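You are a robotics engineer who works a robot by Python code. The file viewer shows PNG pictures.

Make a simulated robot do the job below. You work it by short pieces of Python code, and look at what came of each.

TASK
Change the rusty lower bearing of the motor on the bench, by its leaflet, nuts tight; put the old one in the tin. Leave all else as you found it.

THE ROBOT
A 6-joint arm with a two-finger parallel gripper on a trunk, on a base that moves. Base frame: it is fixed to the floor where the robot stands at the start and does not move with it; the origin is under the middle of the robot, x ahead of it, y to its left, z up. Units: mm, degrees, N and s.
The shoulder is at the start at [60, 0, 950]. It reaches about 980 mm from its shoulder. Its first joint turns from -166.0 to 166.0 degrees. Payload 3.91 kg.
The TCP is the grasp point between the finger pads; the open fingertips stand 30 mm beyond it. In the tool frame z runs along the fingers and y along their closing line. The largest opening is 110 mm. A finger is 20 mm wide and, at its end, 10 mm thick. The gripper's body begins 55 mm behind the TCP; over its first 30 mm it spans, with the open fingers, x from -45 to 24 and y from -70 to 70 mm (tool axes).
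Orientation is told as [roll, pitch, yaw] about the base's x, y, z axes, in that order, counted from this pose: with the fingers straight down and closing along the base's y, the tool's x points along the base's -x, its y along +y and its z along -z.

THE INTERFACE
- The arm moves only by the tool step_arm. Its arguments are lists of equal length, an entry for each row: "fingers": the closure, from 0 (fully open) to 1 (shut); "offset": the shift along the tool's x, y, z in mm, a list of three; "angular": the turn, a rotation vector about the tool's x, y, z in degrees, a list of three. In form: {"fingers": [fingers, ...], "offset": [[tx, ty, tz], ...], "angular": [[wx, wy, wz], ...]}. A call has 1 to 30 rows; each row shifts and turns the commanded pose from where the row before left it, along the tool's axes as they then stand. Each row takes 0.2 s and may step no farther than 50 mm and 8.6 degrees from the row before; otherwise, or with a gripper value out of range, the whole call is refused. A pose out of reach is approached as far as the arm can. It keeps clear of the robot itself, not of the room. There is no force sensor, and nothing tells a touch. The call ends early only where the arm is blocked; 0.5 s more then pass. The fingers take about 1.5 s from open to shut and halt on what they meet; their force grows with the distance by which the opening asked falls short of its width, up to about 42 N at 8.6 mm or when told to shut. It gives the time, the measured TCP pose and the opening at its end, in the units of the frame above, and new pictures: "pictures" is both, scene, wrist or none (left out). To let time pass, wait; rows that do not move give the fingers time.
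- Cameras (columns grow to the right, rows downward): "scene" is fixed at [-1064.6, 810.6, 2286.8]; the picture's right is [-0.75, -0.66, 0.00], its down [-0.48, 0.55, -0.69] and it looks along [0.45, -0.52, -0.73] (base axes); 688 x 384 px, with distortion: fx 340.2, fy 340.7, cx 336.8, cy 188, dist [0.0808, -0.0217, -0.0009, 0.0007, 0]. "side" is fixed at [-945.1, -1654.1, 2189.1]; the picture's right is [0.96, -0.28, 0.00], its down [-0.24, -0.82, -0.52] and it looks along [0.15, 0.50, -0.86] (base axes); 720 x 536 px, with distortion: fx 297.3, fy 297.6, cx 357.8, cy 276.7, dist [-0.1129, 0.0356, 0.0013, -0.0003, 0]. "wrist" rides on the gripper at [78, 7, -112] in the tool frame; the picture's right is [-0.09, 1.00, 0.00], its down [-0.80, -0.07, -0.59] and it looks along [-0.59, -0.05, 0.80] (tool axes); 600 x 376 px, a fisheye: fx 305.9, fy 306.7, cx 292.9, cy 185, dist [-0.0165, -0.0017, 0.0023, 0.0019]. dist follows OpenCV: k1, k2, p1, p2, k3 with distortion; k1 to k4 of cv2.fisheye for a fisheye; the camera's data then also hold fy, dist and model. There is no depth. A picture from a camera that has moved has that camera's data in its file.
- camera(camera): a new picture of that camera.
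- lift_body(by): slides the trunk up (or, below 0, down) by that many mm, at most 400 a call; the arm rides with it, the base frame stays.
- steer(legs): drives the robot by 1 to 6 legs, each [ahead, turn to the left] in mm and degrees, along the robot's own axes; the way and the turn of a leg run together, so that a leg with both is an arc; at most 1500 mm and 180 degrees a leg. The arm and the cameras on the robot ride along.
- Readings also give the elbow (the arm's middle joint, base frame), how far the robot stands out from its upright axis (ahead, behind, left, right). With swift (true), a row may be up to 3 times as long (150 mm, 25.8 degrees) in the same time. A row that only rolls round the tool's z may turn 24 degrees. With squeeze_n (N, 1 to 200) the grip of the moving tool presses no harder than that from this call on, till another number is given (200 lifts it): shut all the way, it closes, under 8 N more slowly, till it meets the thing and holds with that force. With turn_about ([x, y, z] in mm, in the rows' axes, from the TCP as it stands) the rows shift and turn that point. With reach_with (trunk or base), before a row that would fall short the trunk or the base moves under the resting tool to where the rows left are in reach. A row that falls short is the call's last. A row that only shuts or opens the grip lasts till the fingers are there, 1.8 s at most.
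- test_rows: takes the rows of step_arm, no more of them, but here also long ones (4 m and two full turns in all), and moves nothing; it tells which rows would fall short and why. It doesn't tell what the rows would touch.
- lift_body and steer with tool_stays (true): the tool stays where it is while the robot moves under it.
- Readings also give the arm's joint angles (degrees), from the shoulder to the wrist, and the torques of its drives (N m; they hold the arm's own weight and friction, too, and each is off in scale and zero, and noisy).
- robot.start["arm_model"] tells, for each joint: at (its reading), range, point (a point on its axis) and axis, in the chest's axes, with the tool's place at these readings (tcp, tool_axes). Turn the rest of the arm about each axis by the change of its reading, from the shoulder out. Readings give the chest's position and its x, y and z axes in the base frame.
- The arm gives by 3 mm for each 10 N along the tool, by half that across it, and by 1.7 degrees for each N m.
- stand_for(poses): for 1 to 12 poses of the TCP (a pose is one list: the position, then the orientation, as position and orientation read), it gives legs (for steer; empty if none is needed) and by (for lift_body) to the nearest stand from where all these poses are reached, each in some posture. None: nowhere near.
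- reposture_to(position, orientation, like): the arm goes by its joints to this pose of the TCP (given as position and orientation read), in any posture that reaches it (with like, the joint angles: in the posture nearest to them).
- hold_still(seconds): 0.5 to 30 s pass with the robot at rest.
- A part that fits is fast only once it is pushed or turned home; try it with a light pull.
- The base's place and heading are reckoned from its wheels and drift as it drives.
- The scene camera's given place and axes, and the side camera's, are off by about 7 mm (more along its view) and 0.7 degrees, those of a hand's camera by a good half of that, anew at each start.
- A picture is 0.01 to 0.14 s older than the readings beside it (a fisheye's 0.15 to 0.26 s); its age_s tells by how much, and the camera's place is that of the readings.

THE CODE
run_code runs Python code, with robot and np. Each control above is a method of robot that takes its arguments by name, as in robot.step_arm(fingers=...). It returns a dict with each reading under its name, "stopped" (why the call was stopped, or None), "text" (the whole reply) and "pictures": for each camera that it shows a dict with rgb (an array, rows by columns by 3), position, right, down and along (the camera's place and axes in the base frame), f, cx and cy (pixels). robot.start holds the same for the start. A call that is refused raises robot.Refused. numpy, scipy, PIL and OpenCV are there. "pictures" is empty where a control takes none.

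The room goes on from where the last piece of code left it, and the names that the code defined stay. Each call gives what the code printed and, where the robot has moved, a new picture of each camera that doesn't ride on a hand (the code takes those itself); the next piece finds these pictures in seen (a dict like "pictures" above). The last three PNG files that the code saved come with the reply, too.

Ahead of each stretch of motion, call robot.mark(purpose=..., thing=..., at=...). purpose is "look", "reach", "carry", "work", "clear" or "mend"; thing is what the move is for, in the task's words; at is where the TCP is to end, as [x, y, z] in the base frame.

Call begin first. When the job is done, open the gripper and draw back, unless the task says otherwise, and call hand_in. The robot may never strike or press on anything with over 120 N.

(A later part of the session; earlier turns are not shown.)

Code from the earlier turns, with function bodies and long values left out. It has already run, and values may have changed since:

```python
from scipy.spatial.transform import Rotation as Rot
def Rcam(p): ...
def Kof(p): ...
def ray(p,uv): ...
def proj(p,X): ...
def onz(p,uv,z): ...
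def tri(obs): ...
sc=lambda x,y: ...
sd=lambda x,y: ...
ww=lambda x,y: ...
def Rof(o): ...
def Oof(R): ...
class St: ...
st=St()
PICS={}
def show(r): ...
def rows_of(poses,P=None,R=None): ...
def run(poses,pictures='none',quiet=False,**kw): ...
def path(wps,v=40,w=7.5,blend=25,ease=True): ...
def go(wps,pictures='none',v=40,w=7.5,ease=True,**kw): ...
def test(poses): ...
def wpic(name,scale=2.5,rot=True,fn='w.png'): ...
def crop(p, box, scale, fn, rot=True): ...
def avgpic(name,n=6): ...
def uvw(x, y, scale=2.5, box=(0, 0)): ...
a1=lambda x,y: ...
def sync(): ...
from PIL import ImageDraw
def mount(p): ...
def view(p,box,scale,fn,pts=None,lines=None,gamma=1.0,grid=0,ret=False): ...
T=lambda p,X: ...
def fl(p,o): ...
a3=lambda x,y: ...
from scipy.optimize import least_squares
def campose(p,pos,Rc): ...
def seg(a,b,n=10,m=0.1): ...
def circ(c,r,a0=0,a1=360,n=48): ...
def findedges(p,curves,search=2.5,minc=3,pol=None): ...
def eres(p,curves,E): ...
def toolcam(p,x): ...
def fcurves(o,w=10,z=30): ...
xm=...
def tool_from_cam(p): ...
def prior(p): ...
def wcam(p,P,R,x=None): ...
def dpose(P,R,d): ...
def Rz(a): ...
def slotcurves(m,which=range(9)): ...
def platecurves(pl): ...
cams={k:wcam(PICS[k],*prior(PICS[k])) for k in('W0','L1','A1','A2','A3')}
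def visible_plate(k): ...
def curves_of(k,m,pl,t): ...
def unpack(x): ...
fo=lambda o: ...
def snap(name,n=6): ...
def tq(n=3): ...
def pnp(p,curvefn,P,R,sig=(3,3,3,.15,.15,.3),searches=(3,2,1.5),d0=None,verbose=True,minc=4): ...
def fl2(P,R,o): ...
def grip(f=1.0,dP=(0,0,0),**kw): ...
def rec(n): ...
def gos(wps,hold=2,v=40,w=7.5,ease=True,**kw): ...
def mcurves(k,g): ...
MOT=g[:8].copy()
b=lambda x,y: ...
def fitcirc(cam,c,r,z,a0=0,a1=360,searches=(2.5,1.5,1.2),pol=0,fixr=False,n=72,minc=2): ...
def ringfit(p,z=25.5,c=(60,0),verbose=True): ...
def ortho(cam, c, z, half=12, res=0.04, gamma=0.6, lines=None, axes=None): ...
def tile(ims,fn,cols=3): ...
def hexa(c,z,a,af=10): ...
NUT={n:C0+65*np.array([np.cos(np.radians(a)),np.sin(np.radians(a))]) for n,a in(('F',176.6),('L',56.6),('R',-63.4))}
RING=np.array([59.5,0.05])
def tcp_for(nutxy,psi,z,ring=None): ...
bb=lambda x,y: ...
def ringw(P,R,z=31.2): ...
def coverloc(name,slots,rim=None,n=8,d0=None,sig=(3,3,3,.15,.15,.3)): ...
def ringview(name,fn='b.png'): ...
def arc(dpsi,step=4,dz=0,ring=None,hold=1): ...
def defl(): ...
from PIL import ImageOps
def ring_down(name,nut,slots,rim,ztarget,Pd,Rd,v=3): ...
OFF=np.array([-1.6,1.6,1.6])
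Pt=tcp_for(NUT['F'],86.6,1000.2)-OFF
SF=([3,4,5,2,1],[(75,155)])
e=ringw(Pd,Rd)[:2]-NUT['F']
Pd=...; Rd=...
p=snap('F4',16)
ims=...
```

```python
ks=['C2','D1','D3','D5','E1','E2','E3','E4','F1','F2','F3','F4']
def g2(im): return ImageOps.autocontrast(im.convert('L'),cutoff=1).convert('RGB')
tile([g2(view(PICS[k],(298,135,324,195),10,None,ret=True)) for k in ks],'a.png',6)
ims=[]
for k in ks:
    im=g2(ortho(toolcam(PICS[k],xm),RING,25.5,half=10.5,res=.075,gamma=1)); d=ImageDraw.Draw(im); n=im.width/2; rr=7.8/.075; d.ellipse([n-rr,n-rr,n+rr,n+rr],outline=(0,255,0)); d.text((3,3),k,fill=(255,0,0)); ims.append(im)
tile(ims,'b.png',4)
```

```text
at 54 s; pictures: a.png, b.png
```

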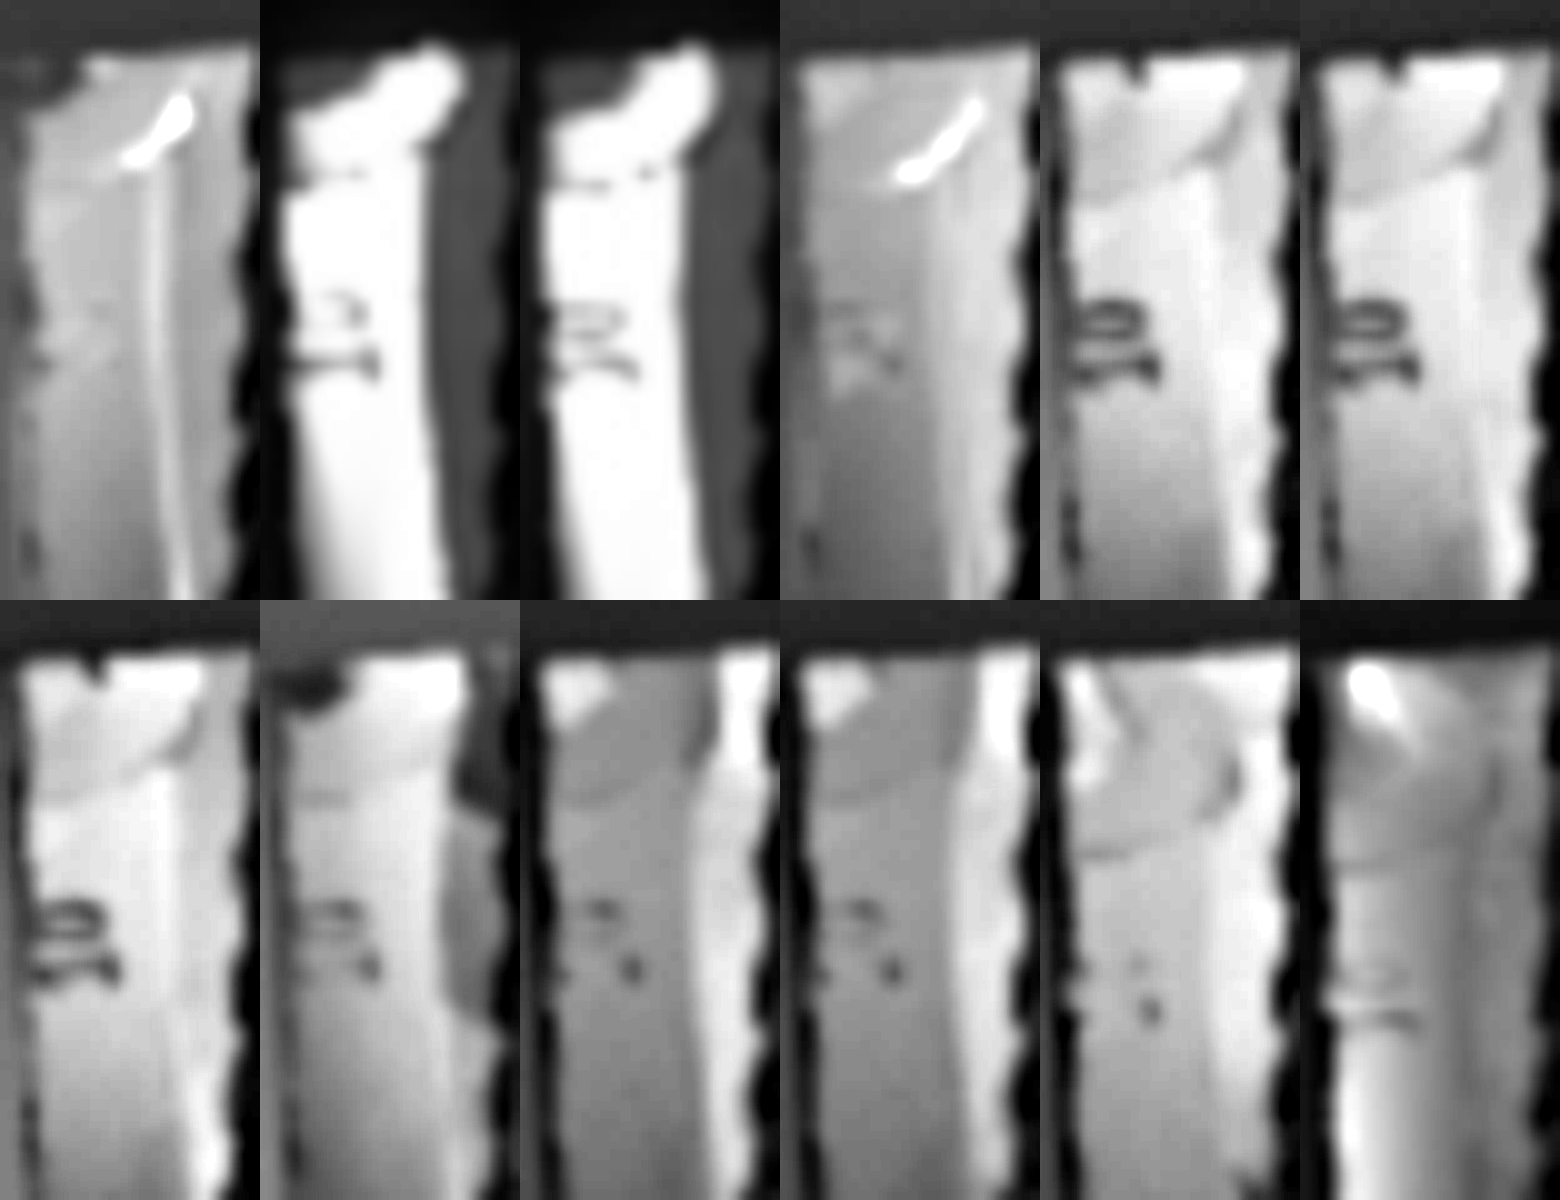

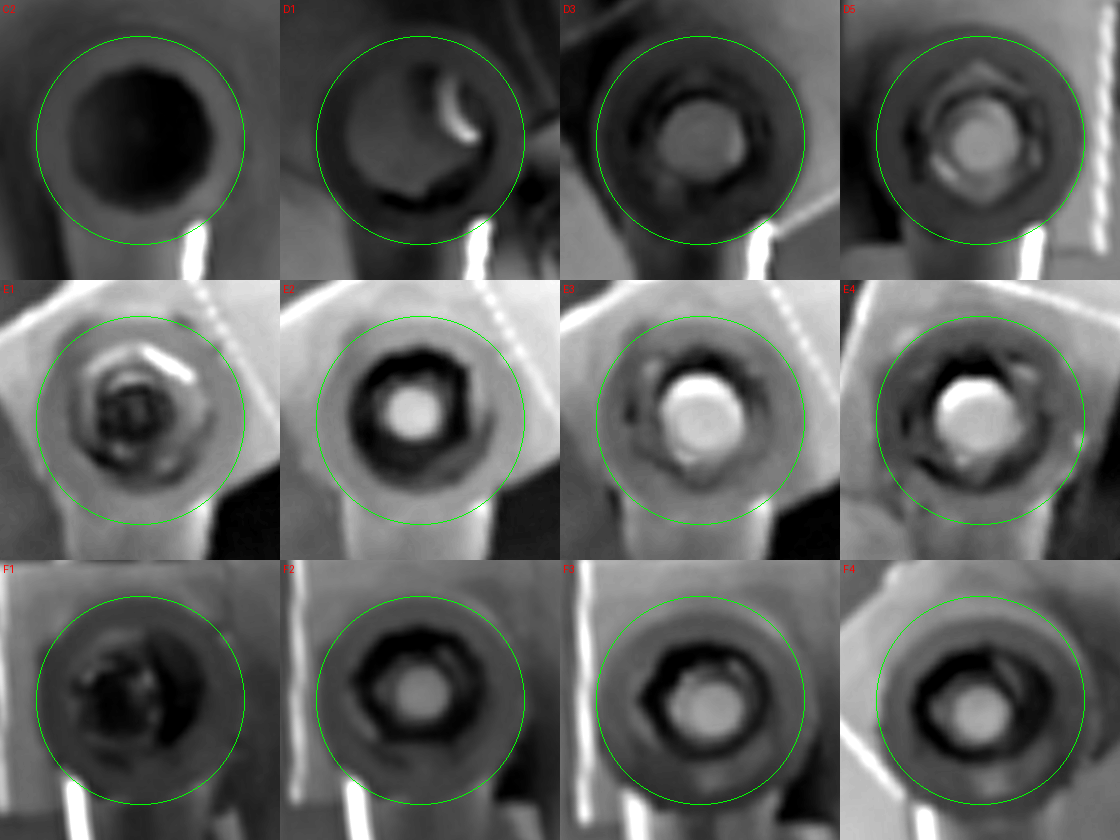

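```python
rec('F4')
robot.mark(purpose='mend',thing='spanner off front nut',at=[float(v) for v in st.P+[6,19,13]])
r=gos([(st.P+[0,0,12],None,1,6),(st.P+[6,19,13],[0,0,124],1,12)])
p,Pd,Rd=coverloc('F5',[3,4,5],[(75,155)],n=16)
tile([ortho(cams['F5'],NUT['F'],960.2,res=.04,gamma=.8),ortho(cams['F5'],NUT['F'],960.2,res=.04,gamma=.8,lines=[hexa(NUT['F'],0,-3.4)])],'a.png')
view(cams['F5'],(230,200,520,376),4,'b.png',gamma=.8)
```

```text
t 55.8 pos [480.0, 198.0, 1001.4] ori [0.0, -0.2, 124.0] open 9.5 stopped None
  cmd [ 481.54  196.96 1000.38] [  0.   0. 124.]  q [-33.5, -3.6, 0.0, 122.4, 0.3, 61.2, -90.6]  tq [0.83, -10.83, -0.28, -8.74, 0.11, -0.1, 0.02] chest [125.7, 0.6, 950.6]
pnp [ 482.25  196.4  1001.65] [ -0.07  -0.2  124.14] d [ 1.28 -0.44  0.35  0.   -0.02  0.13] rms 0.38550361675011424 80
at 56 s; pictures: scene, side, a.png, b.png
```

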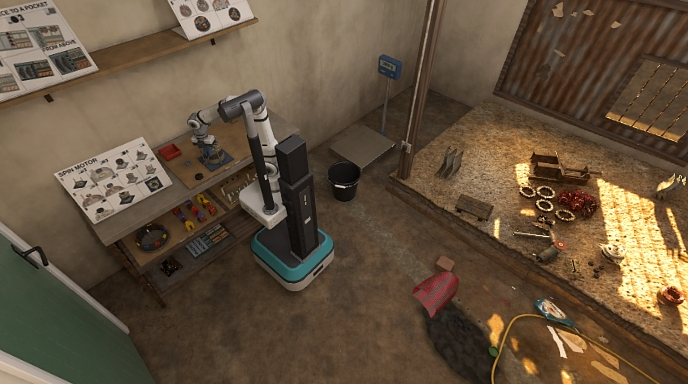

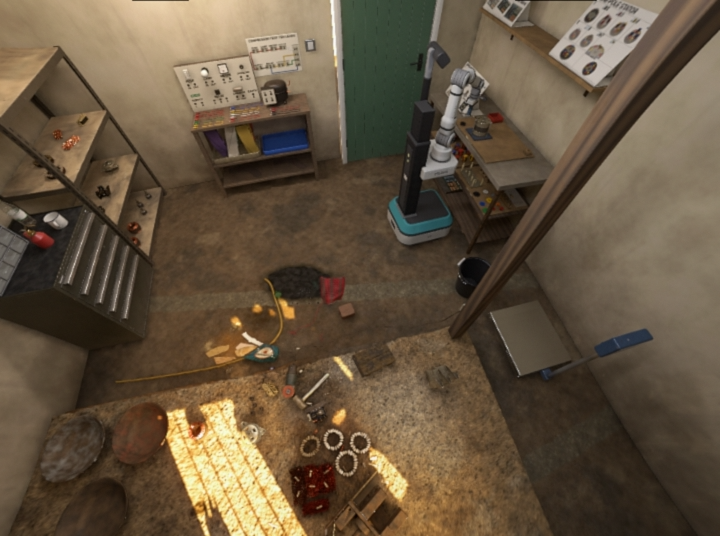

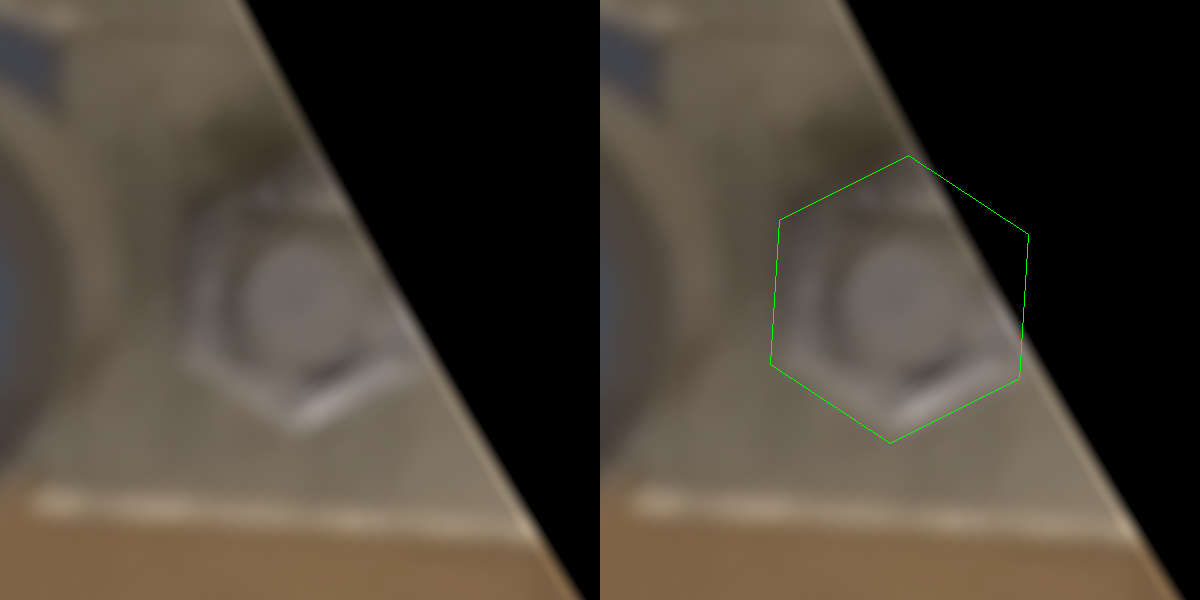

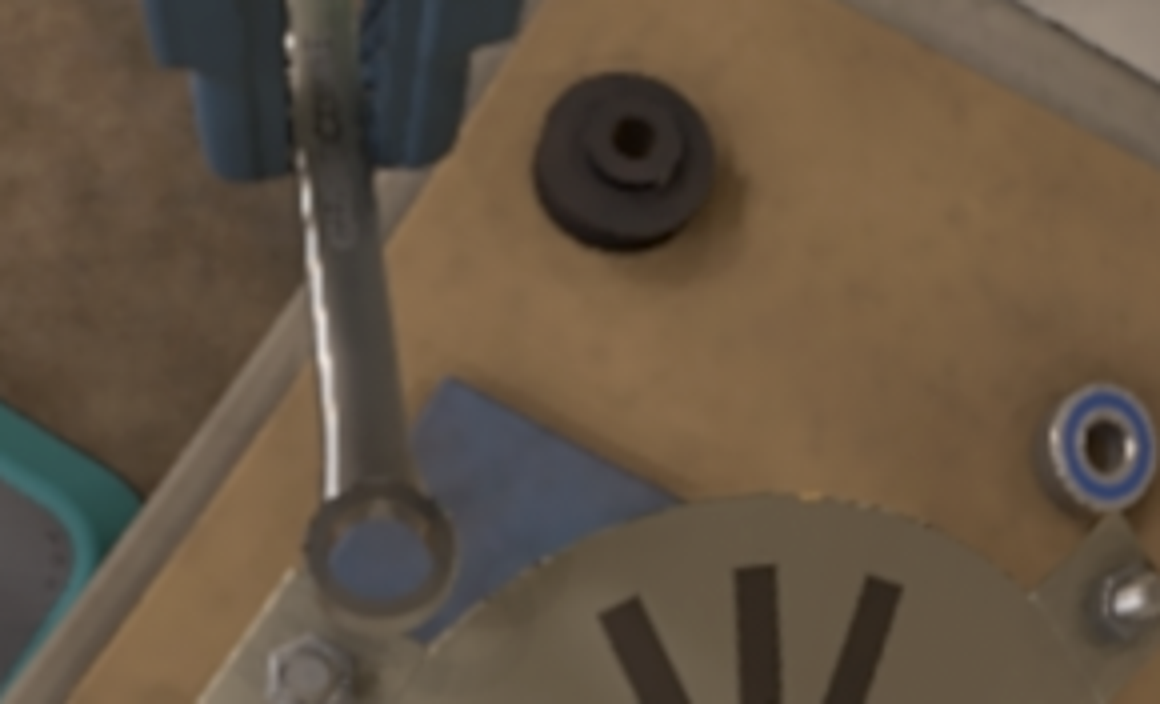

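```python
ims=[]
for k in('F5','F1','F2'):
    ims.append(g2(ortho(cams[k],NUT['L'],959,res=.05,gamma=.8)))
for k in('D2','D3','E1'):
    ims.append(g2(ortho(cams[k],NUT['F' if k[0]=='D' else 'R'],959,res=.05,gamma=.8)))
tile(ims,'a.png')
p=PICS['F5'];tc=toolcam(p,xm)
def sp_pts(tilt,X,dx=0,dz=0):
    # spanner points as picked up -> after tipping about the grip
    X=np.array(X,float); c=np.array([0,0,28.]); return (X-c)@Rot.from_euler('y',tilt,degrees=True).as_matrix().T+c+[dx,0,dz]
view(tc,(296,308,356,366),16,'b.png',gamma=.7,lines=[sp_pts(5.5,circ([*RING,25.5],r)) for r in(5.42,7.8)])
```

```text
at 56 s; pictures: a.png, b.png
```

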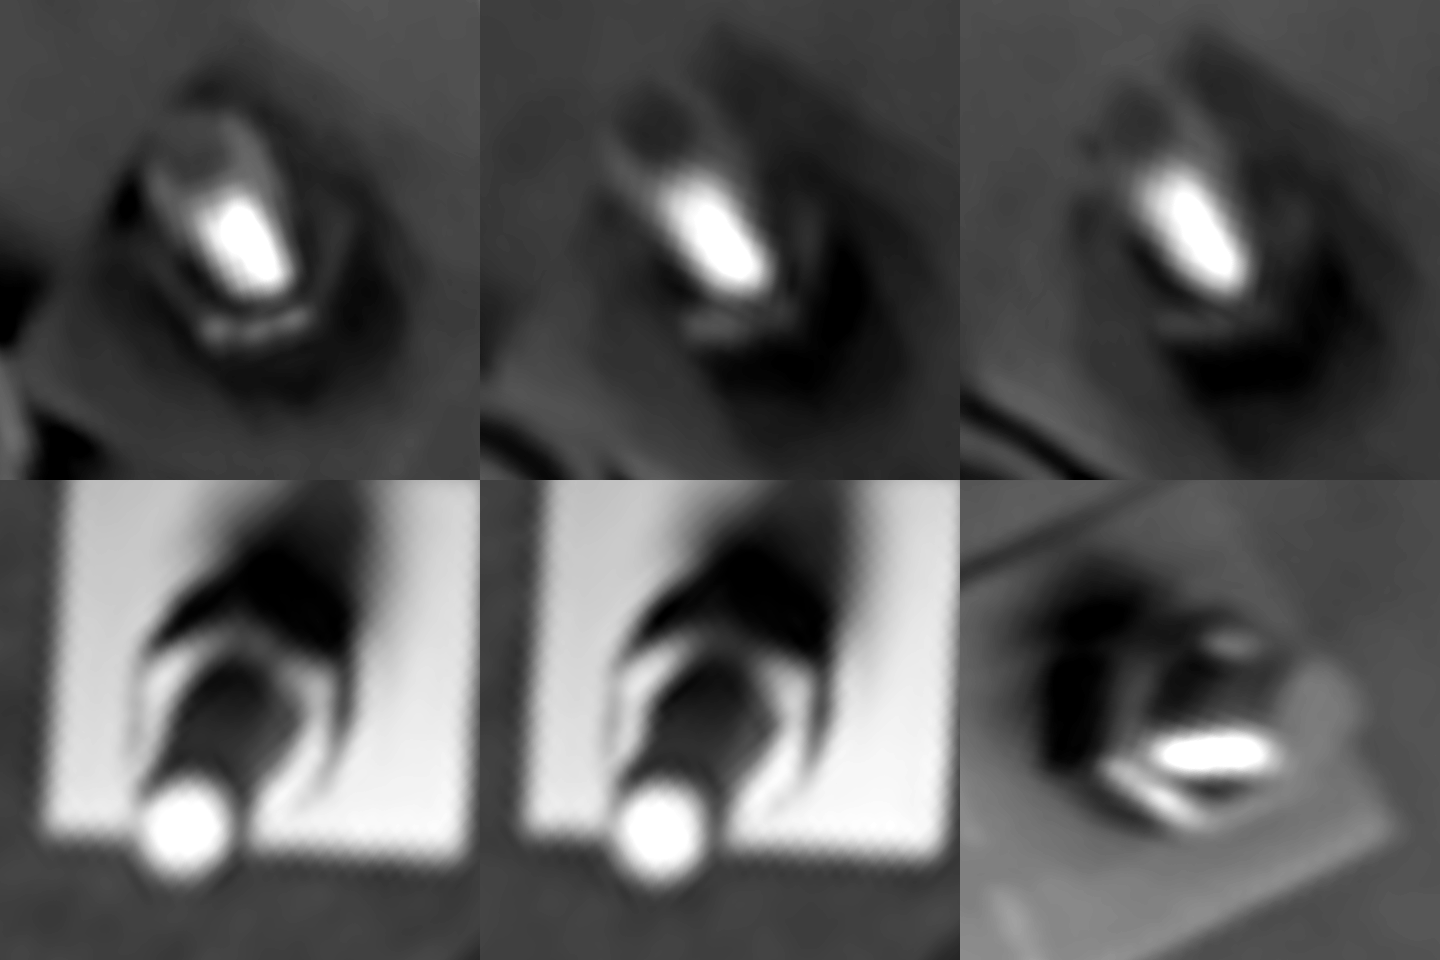

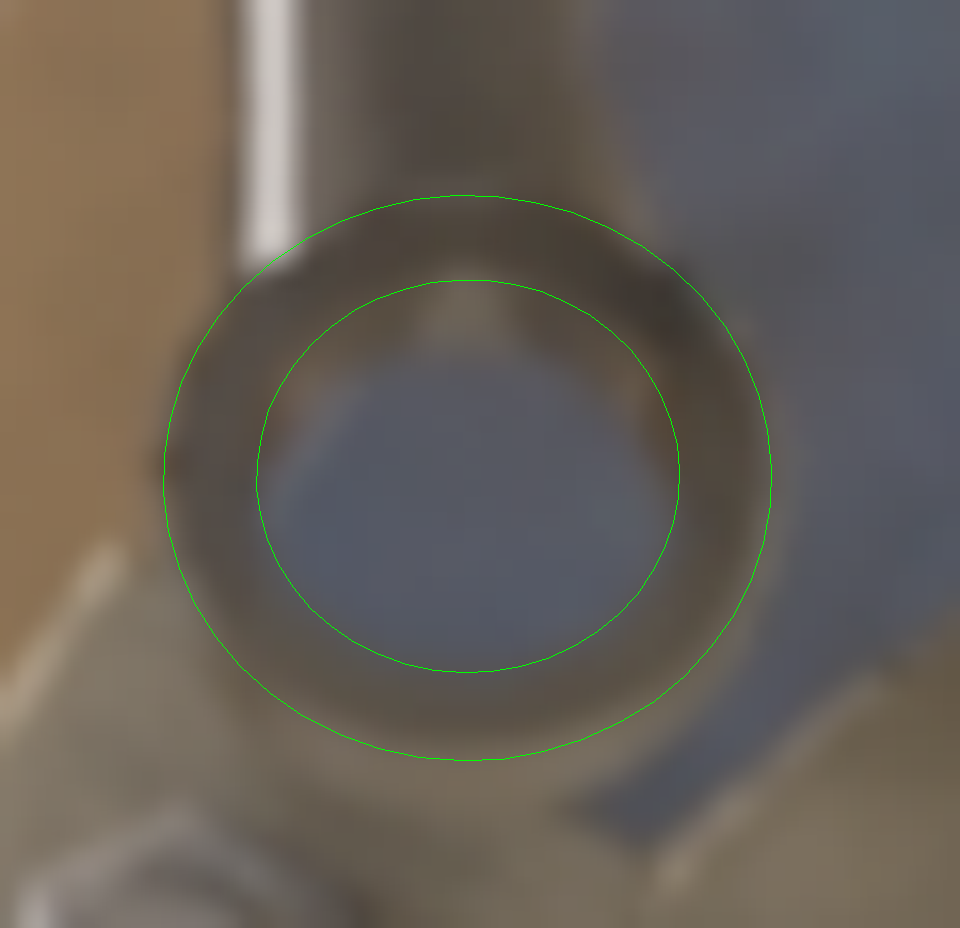

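```python
def spc(x,H=8.0):
    t,dx,dy,dz=x[:4]; rg=RING+[0,dy]
    return [sp_pts(t,circ([*rg,25.5],5.42,-70,70,25),dx,dz),sp_pts(t,circ([*rg,25.5+H],5.42,125,235,20),dx,dz),sp_pts(t,circ([*rg,25.5],7.8,20,130,20),dx,dz),sp_pts(t,circ([*rg,25.5],7.8,-130,-20,20),dx,dz)]
# marks on the shank, read in the strip pictures (E1 before, F4 after; C2 is the zero)
tE=toolcam(PICS['E1'],xm)
mk0=onz(tE,[uvw(60,186,10,(298,135)),uvw(100,365,10,(298,135))],27.5); mk1=[uvw(60,264,10,(298,135)),uvw(100,422,10,(298,135))]
g0=onz(tE,uvw(230,323,5,(270,200)),27.5); g1=uvw(228,313,5,(270,200))
print(mk0,g0)
x=np.array([5.8,0,0,0.])
for sr in(2,1.3):
    E=findedges(tc,spc(x),search=sr,minc=2)
    f=least_squares(lambda x:np.r_[eres(tc,spc(x),E)/.5,(proj(tc,sp_pts(x[0],np.r_[mk0,[g0]],x[1],x[3]))[:,1]-np.array(mk1+[g1])[:,1])/.3,x[3]/.7,x[1]/.5],x,loss='soft_l1');x=f.x;print(x,np.std(f.fun)*.5,f.fun[-5:])
SPX=x.copy()
view(tc,(296,308,356,366),16,'b.png',gamma=.7,lines=spc(x))
print(sp_pts(x[0],[[*(RING+[0,x[2]]),25.5],[*(RING+[0,x[2]]),33.4]],x[1],x[3]))
```

```text
[[-49.5   -0.22  27.5 ]
 [-35.15  -1.36  27.5 ]] [22.32  0.   27.5 ]
[ 6.11 -0.27  0.01  1.49] 0.4327761529500555 [ 1.41  0.57 -1.4   2.12 -0.54]
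[ 6.13 -0.27  0.02  1.47] 0.4187103562852245 [ 1.37  0.55 -1.37  2.1  -0.53]
[[58.63  0.07 20.63]
 [59.47  0.07 28.48]]
at 56 s; pictures: b.png
```

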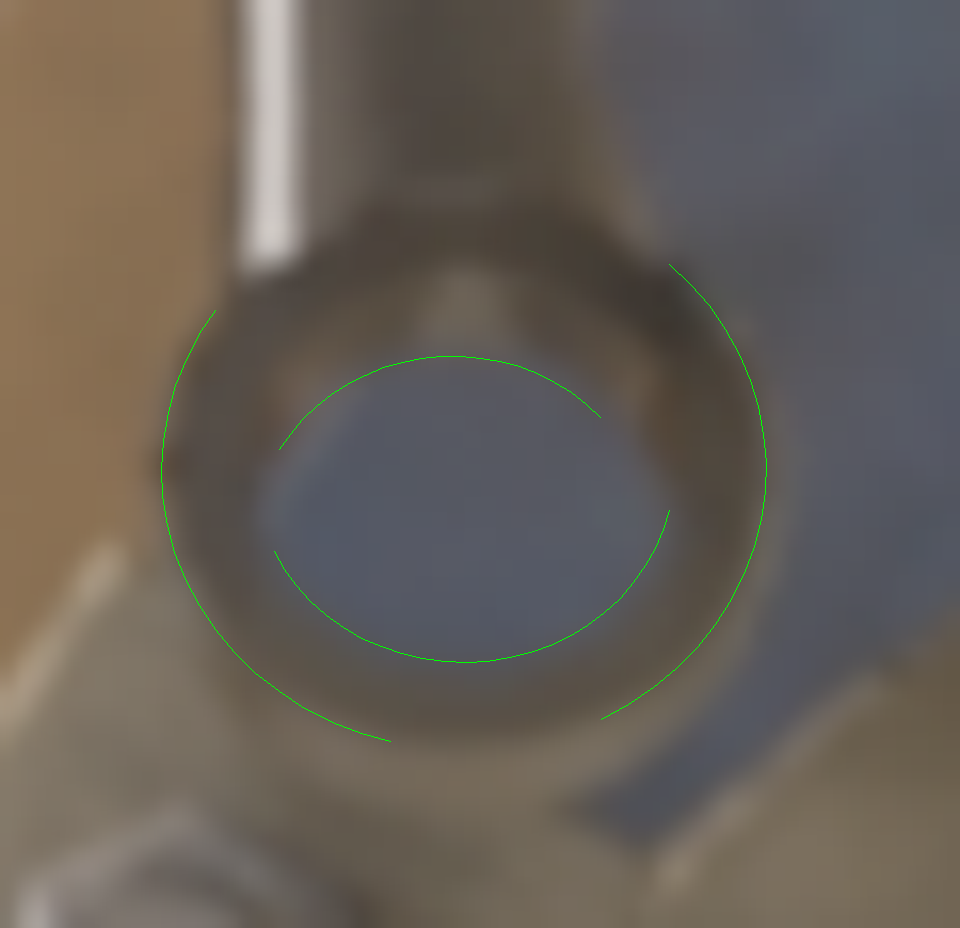

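```python
def sp2(x,X):
    t,dx,dy,dz,ro=x; X=np.array(X,float); c=np.array([0,0,28.5])
    return (X-c)@Rot.from_euler('xy',[ro,t],degrees=True).as_matrix().T+c+[dx,dy,dz]
def spc(x,H=7.9):
    return [sp2(x,circ([*RING,25.5],5.42,-60,60,25)),sp2(x,circ([*RING,25.5+H],5.42,110,250,26)),sp2(x,circ([*RING,25.5],7.8,20,130,20)),sp2(x,circ([*RING,25.5],7.8,-130,-20,20))]
pb=dict(tc); a=p['rgb'].astype(float); bm=np.clip((a[...,2]-a[...,0])*4+128,0,255); pb['rgb']=np.stack([bm]*3,-1).astype(np.uint8); pb.pop('_f',None)
x=np.array([6,0,0,0.5,2.])
for sr in(2,1.5,1.3):
    C=spc(x);E=findedges(pb,C[:2],search=sr,minc=2)+findedges(tc,C[2:],search=sr,minc=2)
    f=least_squares(lambda x:np.r_[eres(tc,spc(x),E)/.5,(proj(tc,sp2(x,np.r_[mk0,[g0]]))[:,1]-np.array(mk1+[g1])[:,1])/.3,x[3]/.5,x[1]/.5],x,loss='soft_l1');x=f.x;print(x,np.std(f.fun)*.5,f.fun[-5:])
SPX=x.copy();print(sp2(x,[[*RING,25.5],[*RING,33.4]]))
tile([view(tc,(300,316,350,362),14,None,gamma=.7,lines=spc(x),ret=True),view(pb,(300,316,350,362),14,None,ret=True)],'b.png')
```

```text
[ 6.07 -0.21 -0.08  1.52  2.18] 0.40747444118012666 [ 1.46  0.74 -1.58  3.04 -0.43]
[ 6.1  -0.19 -0.07  1.47  2.23] 0.41298420321798 [ 1.46  0.76 -1.54  2.93 -0.38]
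[ 6.11 -0.2  -0.07  1.46  2.2 ] 0.41195180879678683 [ 1.44  0.76 -1.48  2.93 -0.39]
[[58.65  0.1  20.65]
 [59.49 -0.2  28.5 ]]
at 56 s; pictures: b.png
```

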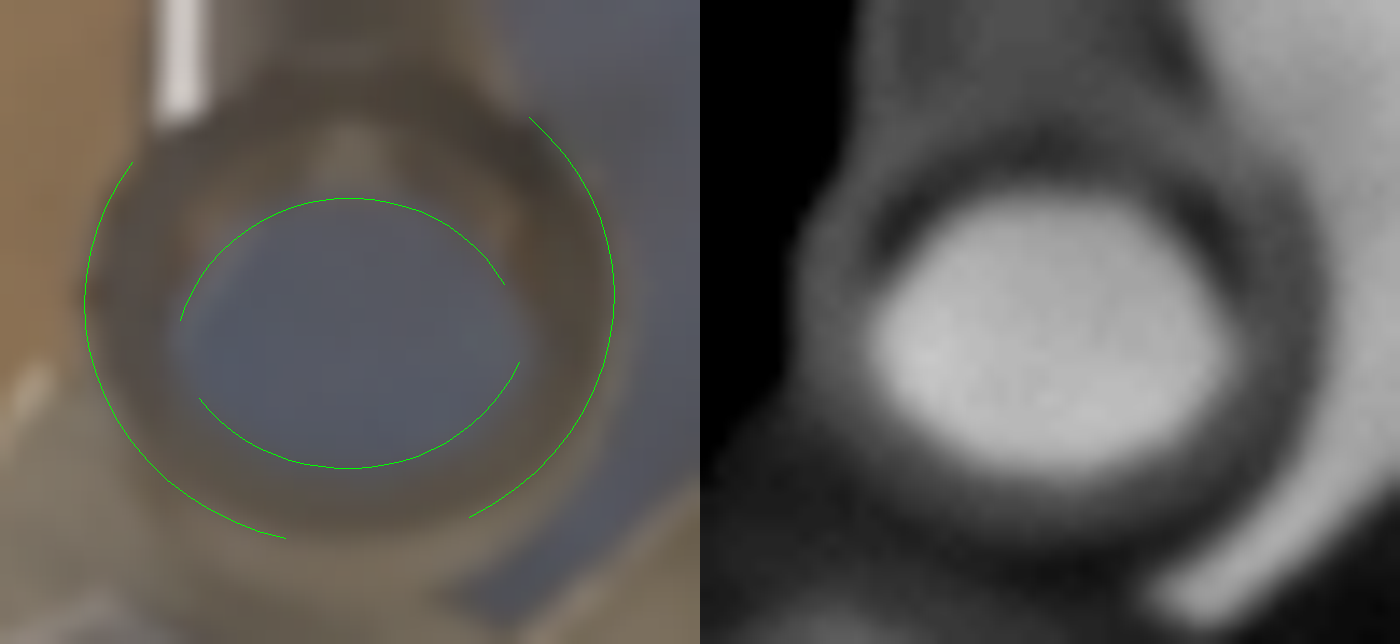

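```python
RS=Rot.from_euler('xy',[2.0,6.0],degrees=True).as_matrix(); CB=np.array([59.55,-0.15,27.8])
def ringb(P,R): return P+R@CB
Rt=Rof([0,0,116.6])@RS.T; ot=Oof(Rt)
OFF=np.array([-0.2,-0.2,1.1])
Pt=np.r_[NUT['F'],962.6]-Rt@CB-OFF; print(Pt,ot)
robot.mark(purpose='mend',thing='spanner on front nut',at=[float(v) for v in Pt])
r=gos([(Pt+[0,0,7],ot,1,10),(Pt,ot,1,4)])
SF2=([3,4,5],[(75,155)])
p,Pd,Rd=coverloc('F6',*SF2,n=12)
print('ring err',ringb(Pd,Rd)-np.r_[NUT['F'],960.2],Pd-st.P)
def rv2(name,nut,fn='b.png'):
    c=cams[name];p=PICS[name];P,R=p['P'],p['R']
    L=[P+sp2(SPX,circ([*RING,25.5],r))@R.T for r in(5.42,7.8)]+[circ([*NUT[nut],966],2.2)]
    tile([view(c,(298,312,352,366),11,None,gamma=.7,ret=True),view(c,(298,312,352,366),11,None,gamma=.7,ret=True,lines=L),g2(view(p,(298,135,324,195),10,None,ret=True))],fn)
rv2('F6','F')
```

```text
[490.57 184.51 995.36] [  2.01  -6.   116.39]
t 57.4 pos [489.7, 184.7, 994.6] ori [2.0, -5.8, 116.7] open 9.5 stopped None
  cmd [490.57 184.51 995.36] [  2.01  -6.   116.39]  q [-27.9, -2.2, 0.0, 122.1, 6.6, 62.2, -92.1]  tq [0.15, -11.15, 0.01, -8.72, 0.11, 0.12, 0.08] chest [125.6, 0.6, 950.6]
pnp [490.89 184.3  994.9 ] [  1.97  -5.83 116.69] d [ 0.37  0.51  0.12  0.02 -0.02  0.  ] rms 0.28335556992677224 93
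ring err [0.85 0.04 1.01] [ 0.32 -0.21 -0.45]
at 57 s; pictures: scene, side, b.png
```

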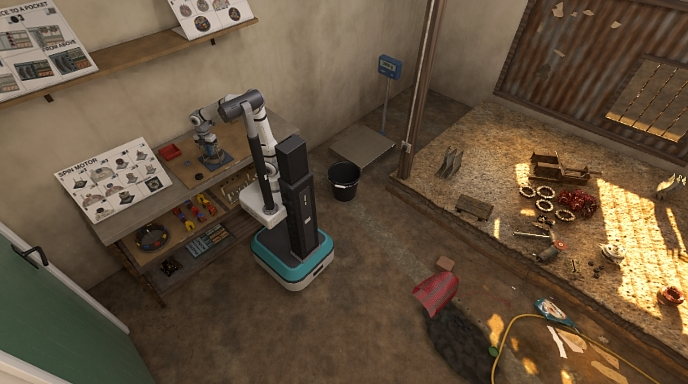

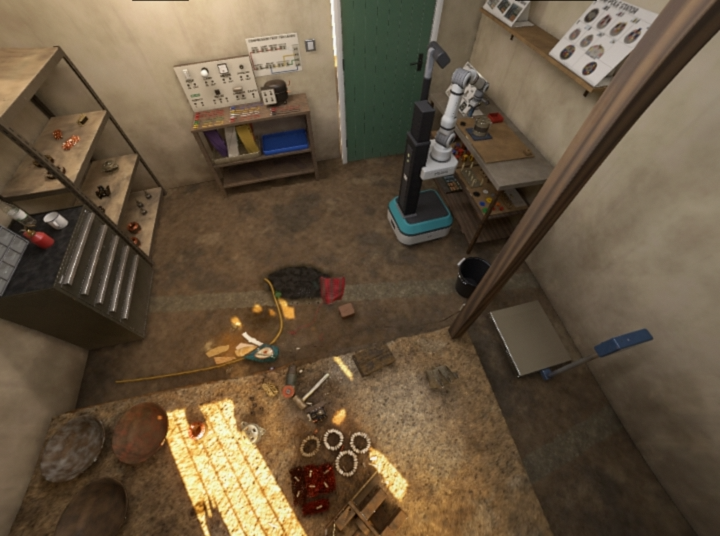

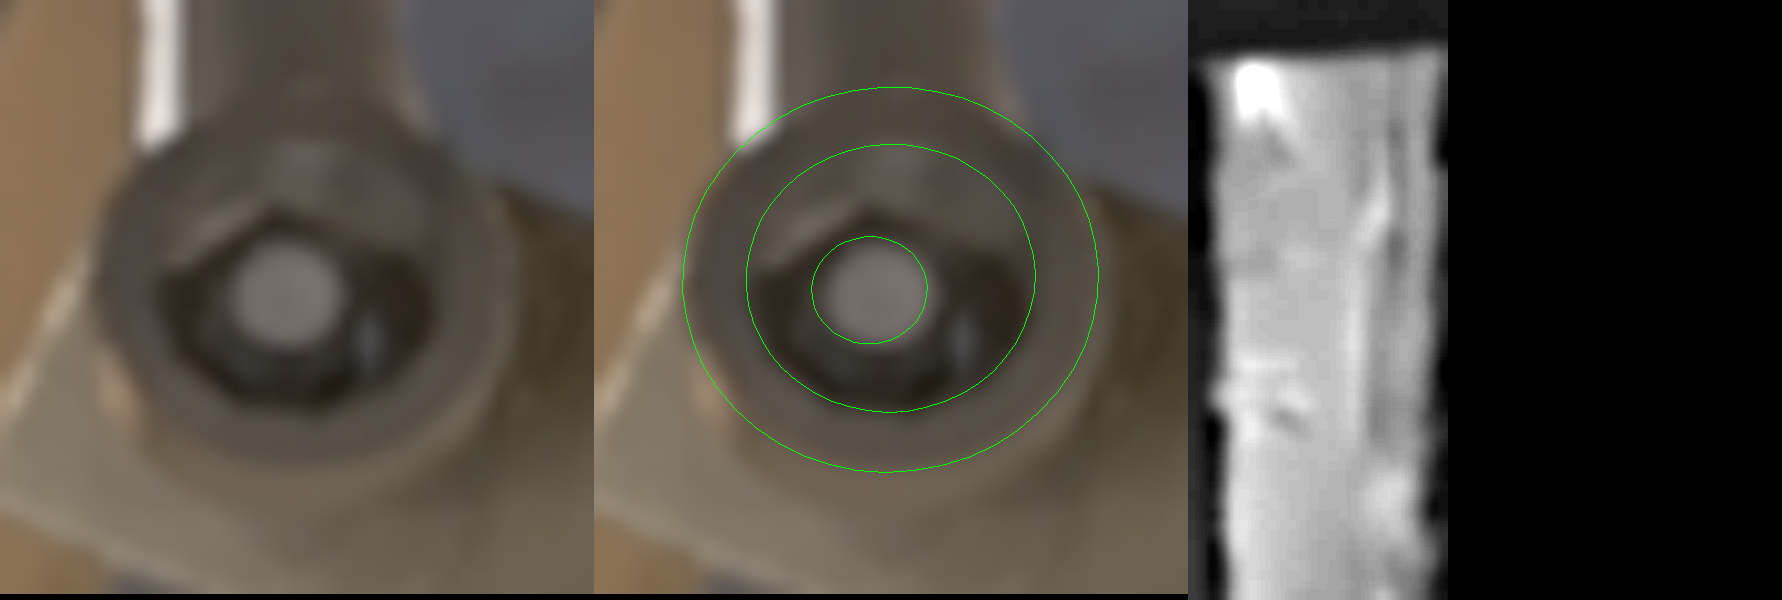

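```python
r=gos([(st.P+[-0.5,0.05,-0.3],None,1,1),(st.P+[-0.5,0.05,-3.5],None,1,2)])
p,Pd,Rd=coverloc('F7',*SF2,n=12)
print('ring err',ringb(Pd,Rd)-np.r_[NUT['F'],960.2],Pd-st.P)
rv2('F7','F')
```

```text
t 58.7 pos [488.9, 184.3, 993.6] ori [2.0, -5.9, 116.6] open 9.5 stopped None
  cmd [490.07 184.56 991.86] [  2.01  -6.   116.39]  q [-27.9, -2.2, 0.0, 122.4, 6.6, 61.8, -92.2]  tq [0.43, -10.37, -0.15, -8.25, 0.0, 0.24, 0.1] chest [125.7, 0.7, 950.7]
pnp [490.18 183.82 992.99] [  1.93  -5.8  116.71] d [ 0.74  0.    0.06 -0.   -0.07  0.06] rms 0.2520081729420207 92
ring err [ 0.19 -0.43 -0.88] [ 0.12 -0.74  1.13]
at 59 s; pictures: scene, side, b.png
```

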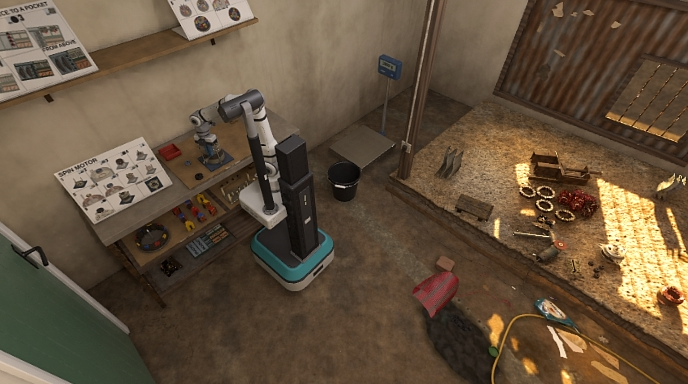

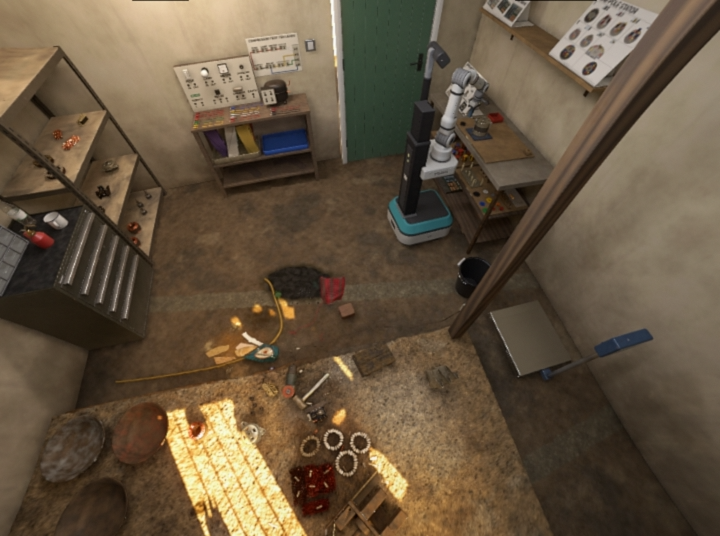

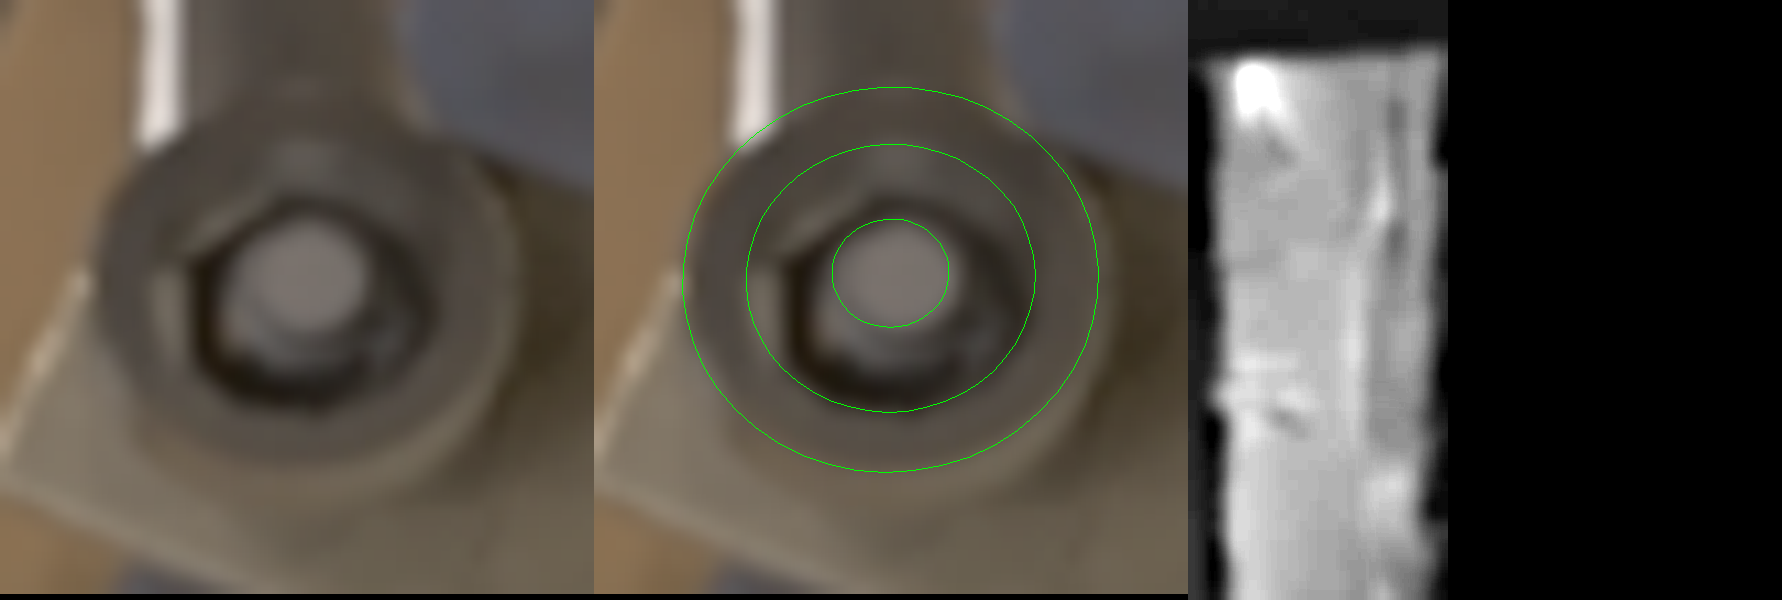

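```python
def arc3(P,R,c_tool,dpsi):
    c=P+R@c_tool; Rk=Rz(dpsi); return c+Rk@(P-c),Rk@R
P1=st.P+[0.2,0.9,0];R1=st.R.copy()
ps=[(P1,R1,1),(*arc3(P1,R1,CB,-2.5),1),(*arc3(P1-[0,0,.3],R1,CB,1),1)]+[(*arc3(P1-[0,0,.6],R1,CB,0),1)]*3
r=run(ps)
p,Pd,Rd=coverloc('F8',*SF2,n=12)
print('ring err',ringb(Pd,Rd)-np.r_[NUT['F'],960.2],Pd-st.P)
rv2('F8','F')
```

```text
t 60.0 pos [487.7, 185.9, 992.4] ori [2.3, -5.6, 116.5] open 9.5 stopped None
  cmd [490.27 185.46 991.26] [  2.01  -6.   116.39]  q [-28.0, -1.8, 0.0, 122.3, 6.6, 61.7, -91.9]  tq [0.21, -10.44, -0.3, -9.2, 0.59, -0.44, -0.05] chest [125.6, 0.5, 950.6]
pnp [490.36 184.64 991.85] [  2.18  -5.68 116.66] d [ 1.18 -0.46 -0.36  0.01 -0.1   0.15] rms 0.283499974467254 94
ring err [ 0.25  0.24 -1.89] [ 0.09 -0.82  0.59]
at 60 s; pictures: scene, side, b.png
```

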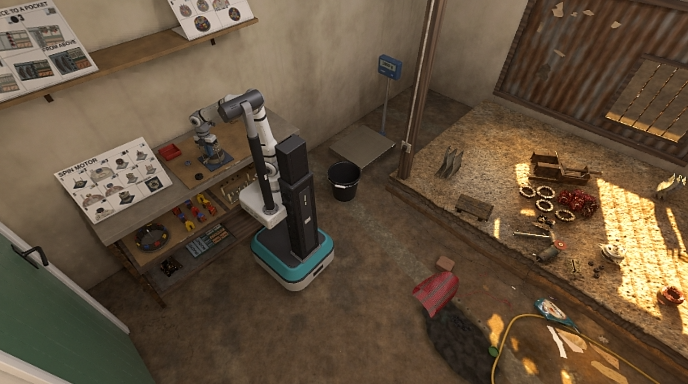

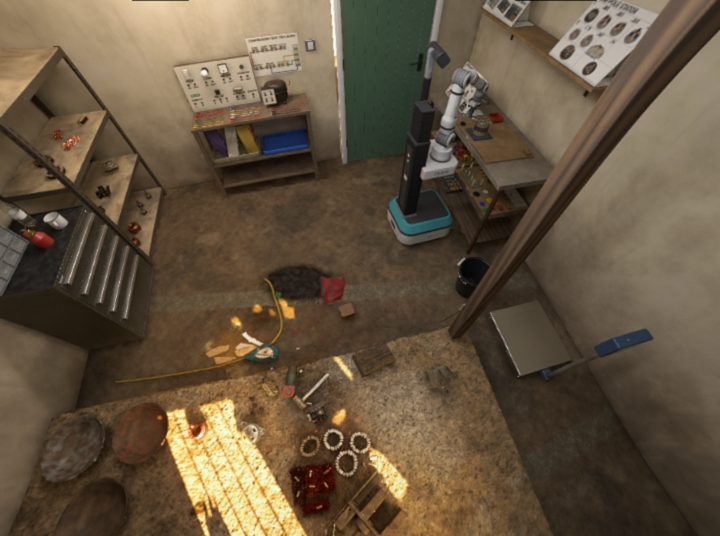

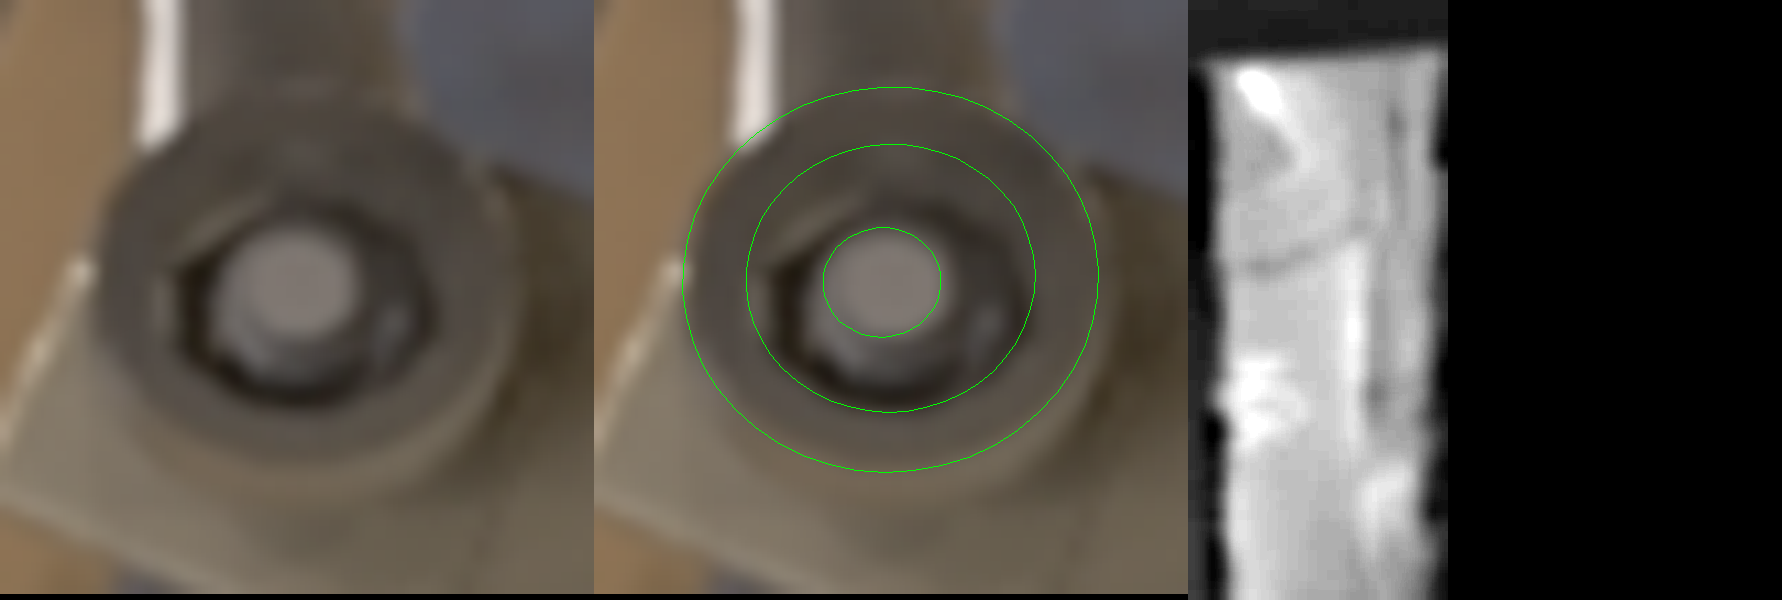

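```python
r=gos([(st.P+[0.1,0,-3.2],None,1,1.5)])
p,Pd,Rd=coverloc('F9',*SF2,n=12)
print('ring err',ringb(Pd,Rd)-np.r_[NUT['F'],960.2],Pd-st.P)
rv2('F9','F')
```

```text
t 61.3 pos [488.2, 185.6, 990.0] ori [2.1, -5.8, 116.7] open 9.5 stopped None
  cmd [490.37 185.46 988.06] [  2.01  -6.   116.39]  q [-27.9, -1.7, 0.0, 122.8, 6.7, 61.1, -92.2]  tq [0.23, -10.91, -0.09, -8.94, 0.25, -0.07, -0.02] chest [125.6, 0.6, 950.6]
pnp [490.58 184.56 987.99] [  1.98  -5.81 116.74] d [ 1.47 -0.6  -0.92  0.01 -0.07  0.06] rms 0.177765368846635 94
ring err [ 0.58  0.31 -5.89] [ 0.22 -0.9  -0.07]
at 61 s; pictures: scene, side, b.png
```

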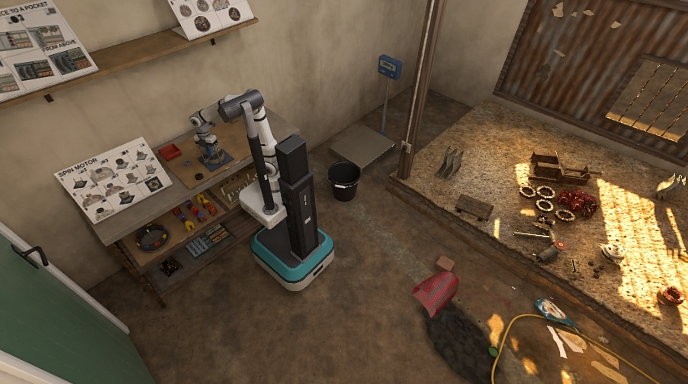

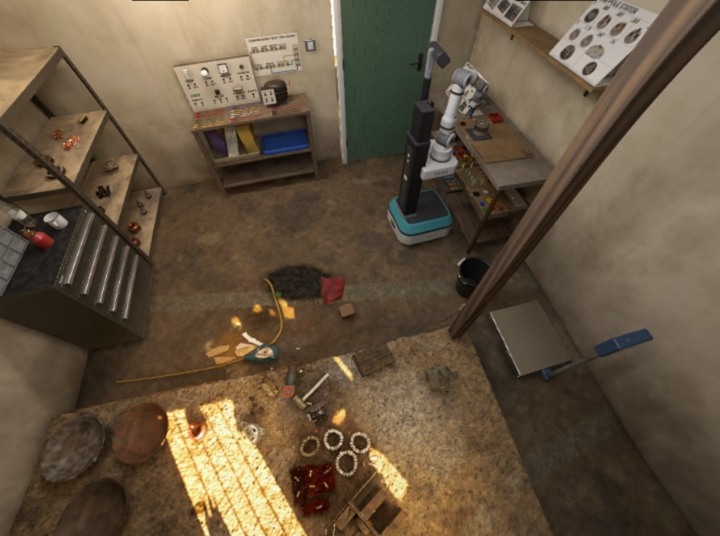

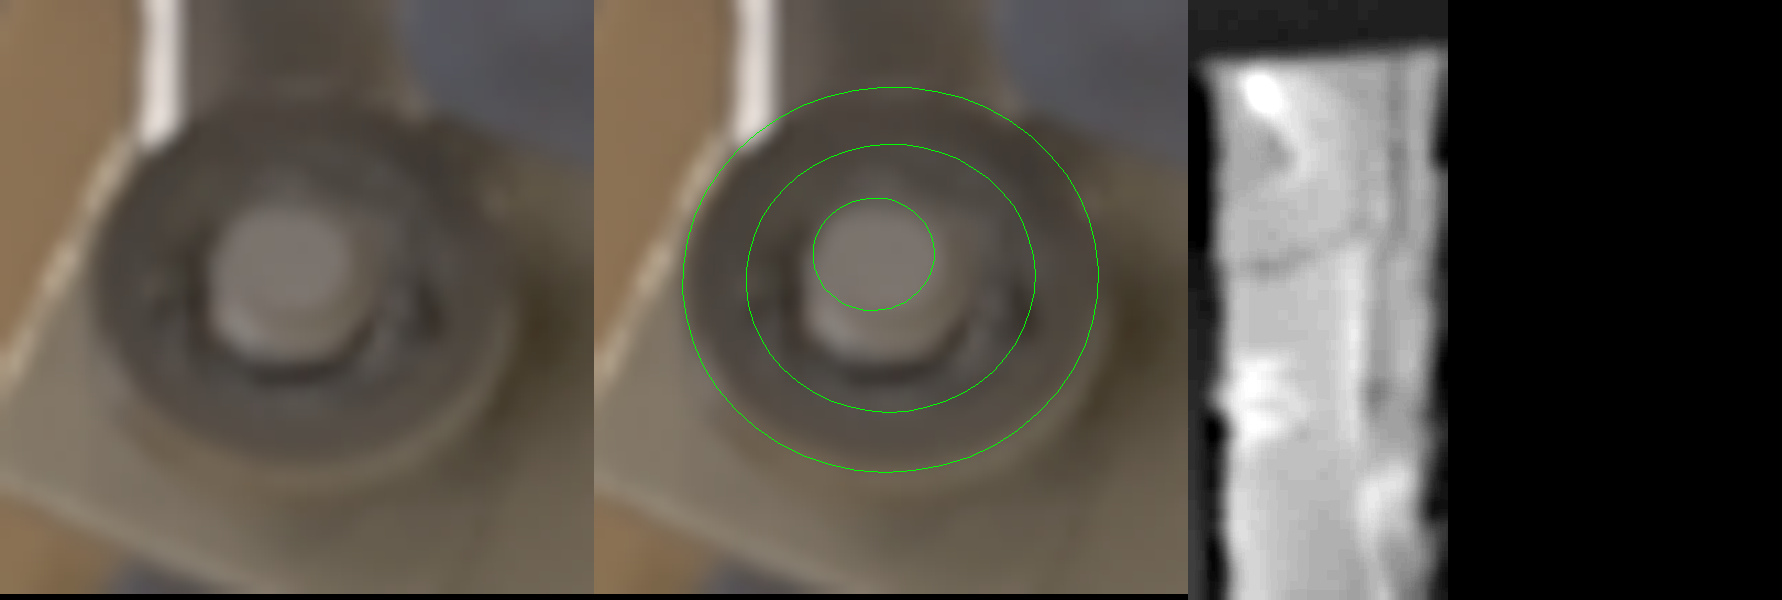

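```python
def arcb(angles,dz=0,hold=1,c=None):
    c=CB if c is None else c
    ps=[(*arc3(st.P+[0,0,dz],st.R,c,a),st.f) for a in angles]; return ps+[ps[-1]]*hold
robot.mark(purpose='work',thing='front nut',at=[float(v) for v in arcb([45])[0][0]])
r=run(arcb([2,4,6],dz=.3,hold=0),quiet=True);print(r['joint torques']);defl()
r=run(arcb([4,10,17,24,31,36,39],dz=.2));defl()
p=snap('F10',12);view(p,(298,312,352,366),12,'a.png',gamma=.6)
```

```text
[-0.74, -9.7, -0.36, -8.8, 0.54, -0.15, 0.04]
  deflection tool xyz [ 0.02  1.77 -1.09] yaw 0.01 tq7 0.04 open 9.5
t 64.0 pos [459.4, 153.2, 989.7] ori [2.3, -5.8, 161.2] open 9.5 stopped None
  cmd [461.55 153.4  988.56] [  2.01  -6.   161.39]  q [-27.4, -5.6, 0.0, 126.7, 2.9, 64.7, -135.2]  tq [0.27, -8.3, -0.28, -9.4, 0.54, -0.19, -0.09] chest [125.6, 0.5, 950.6]
  deflection tool xyz [-2.08  0.9  -0.9 ] yaw -0.19 tq7 -0.09 open 9.5
at 64 s; pictures: scene, side, a.png
```

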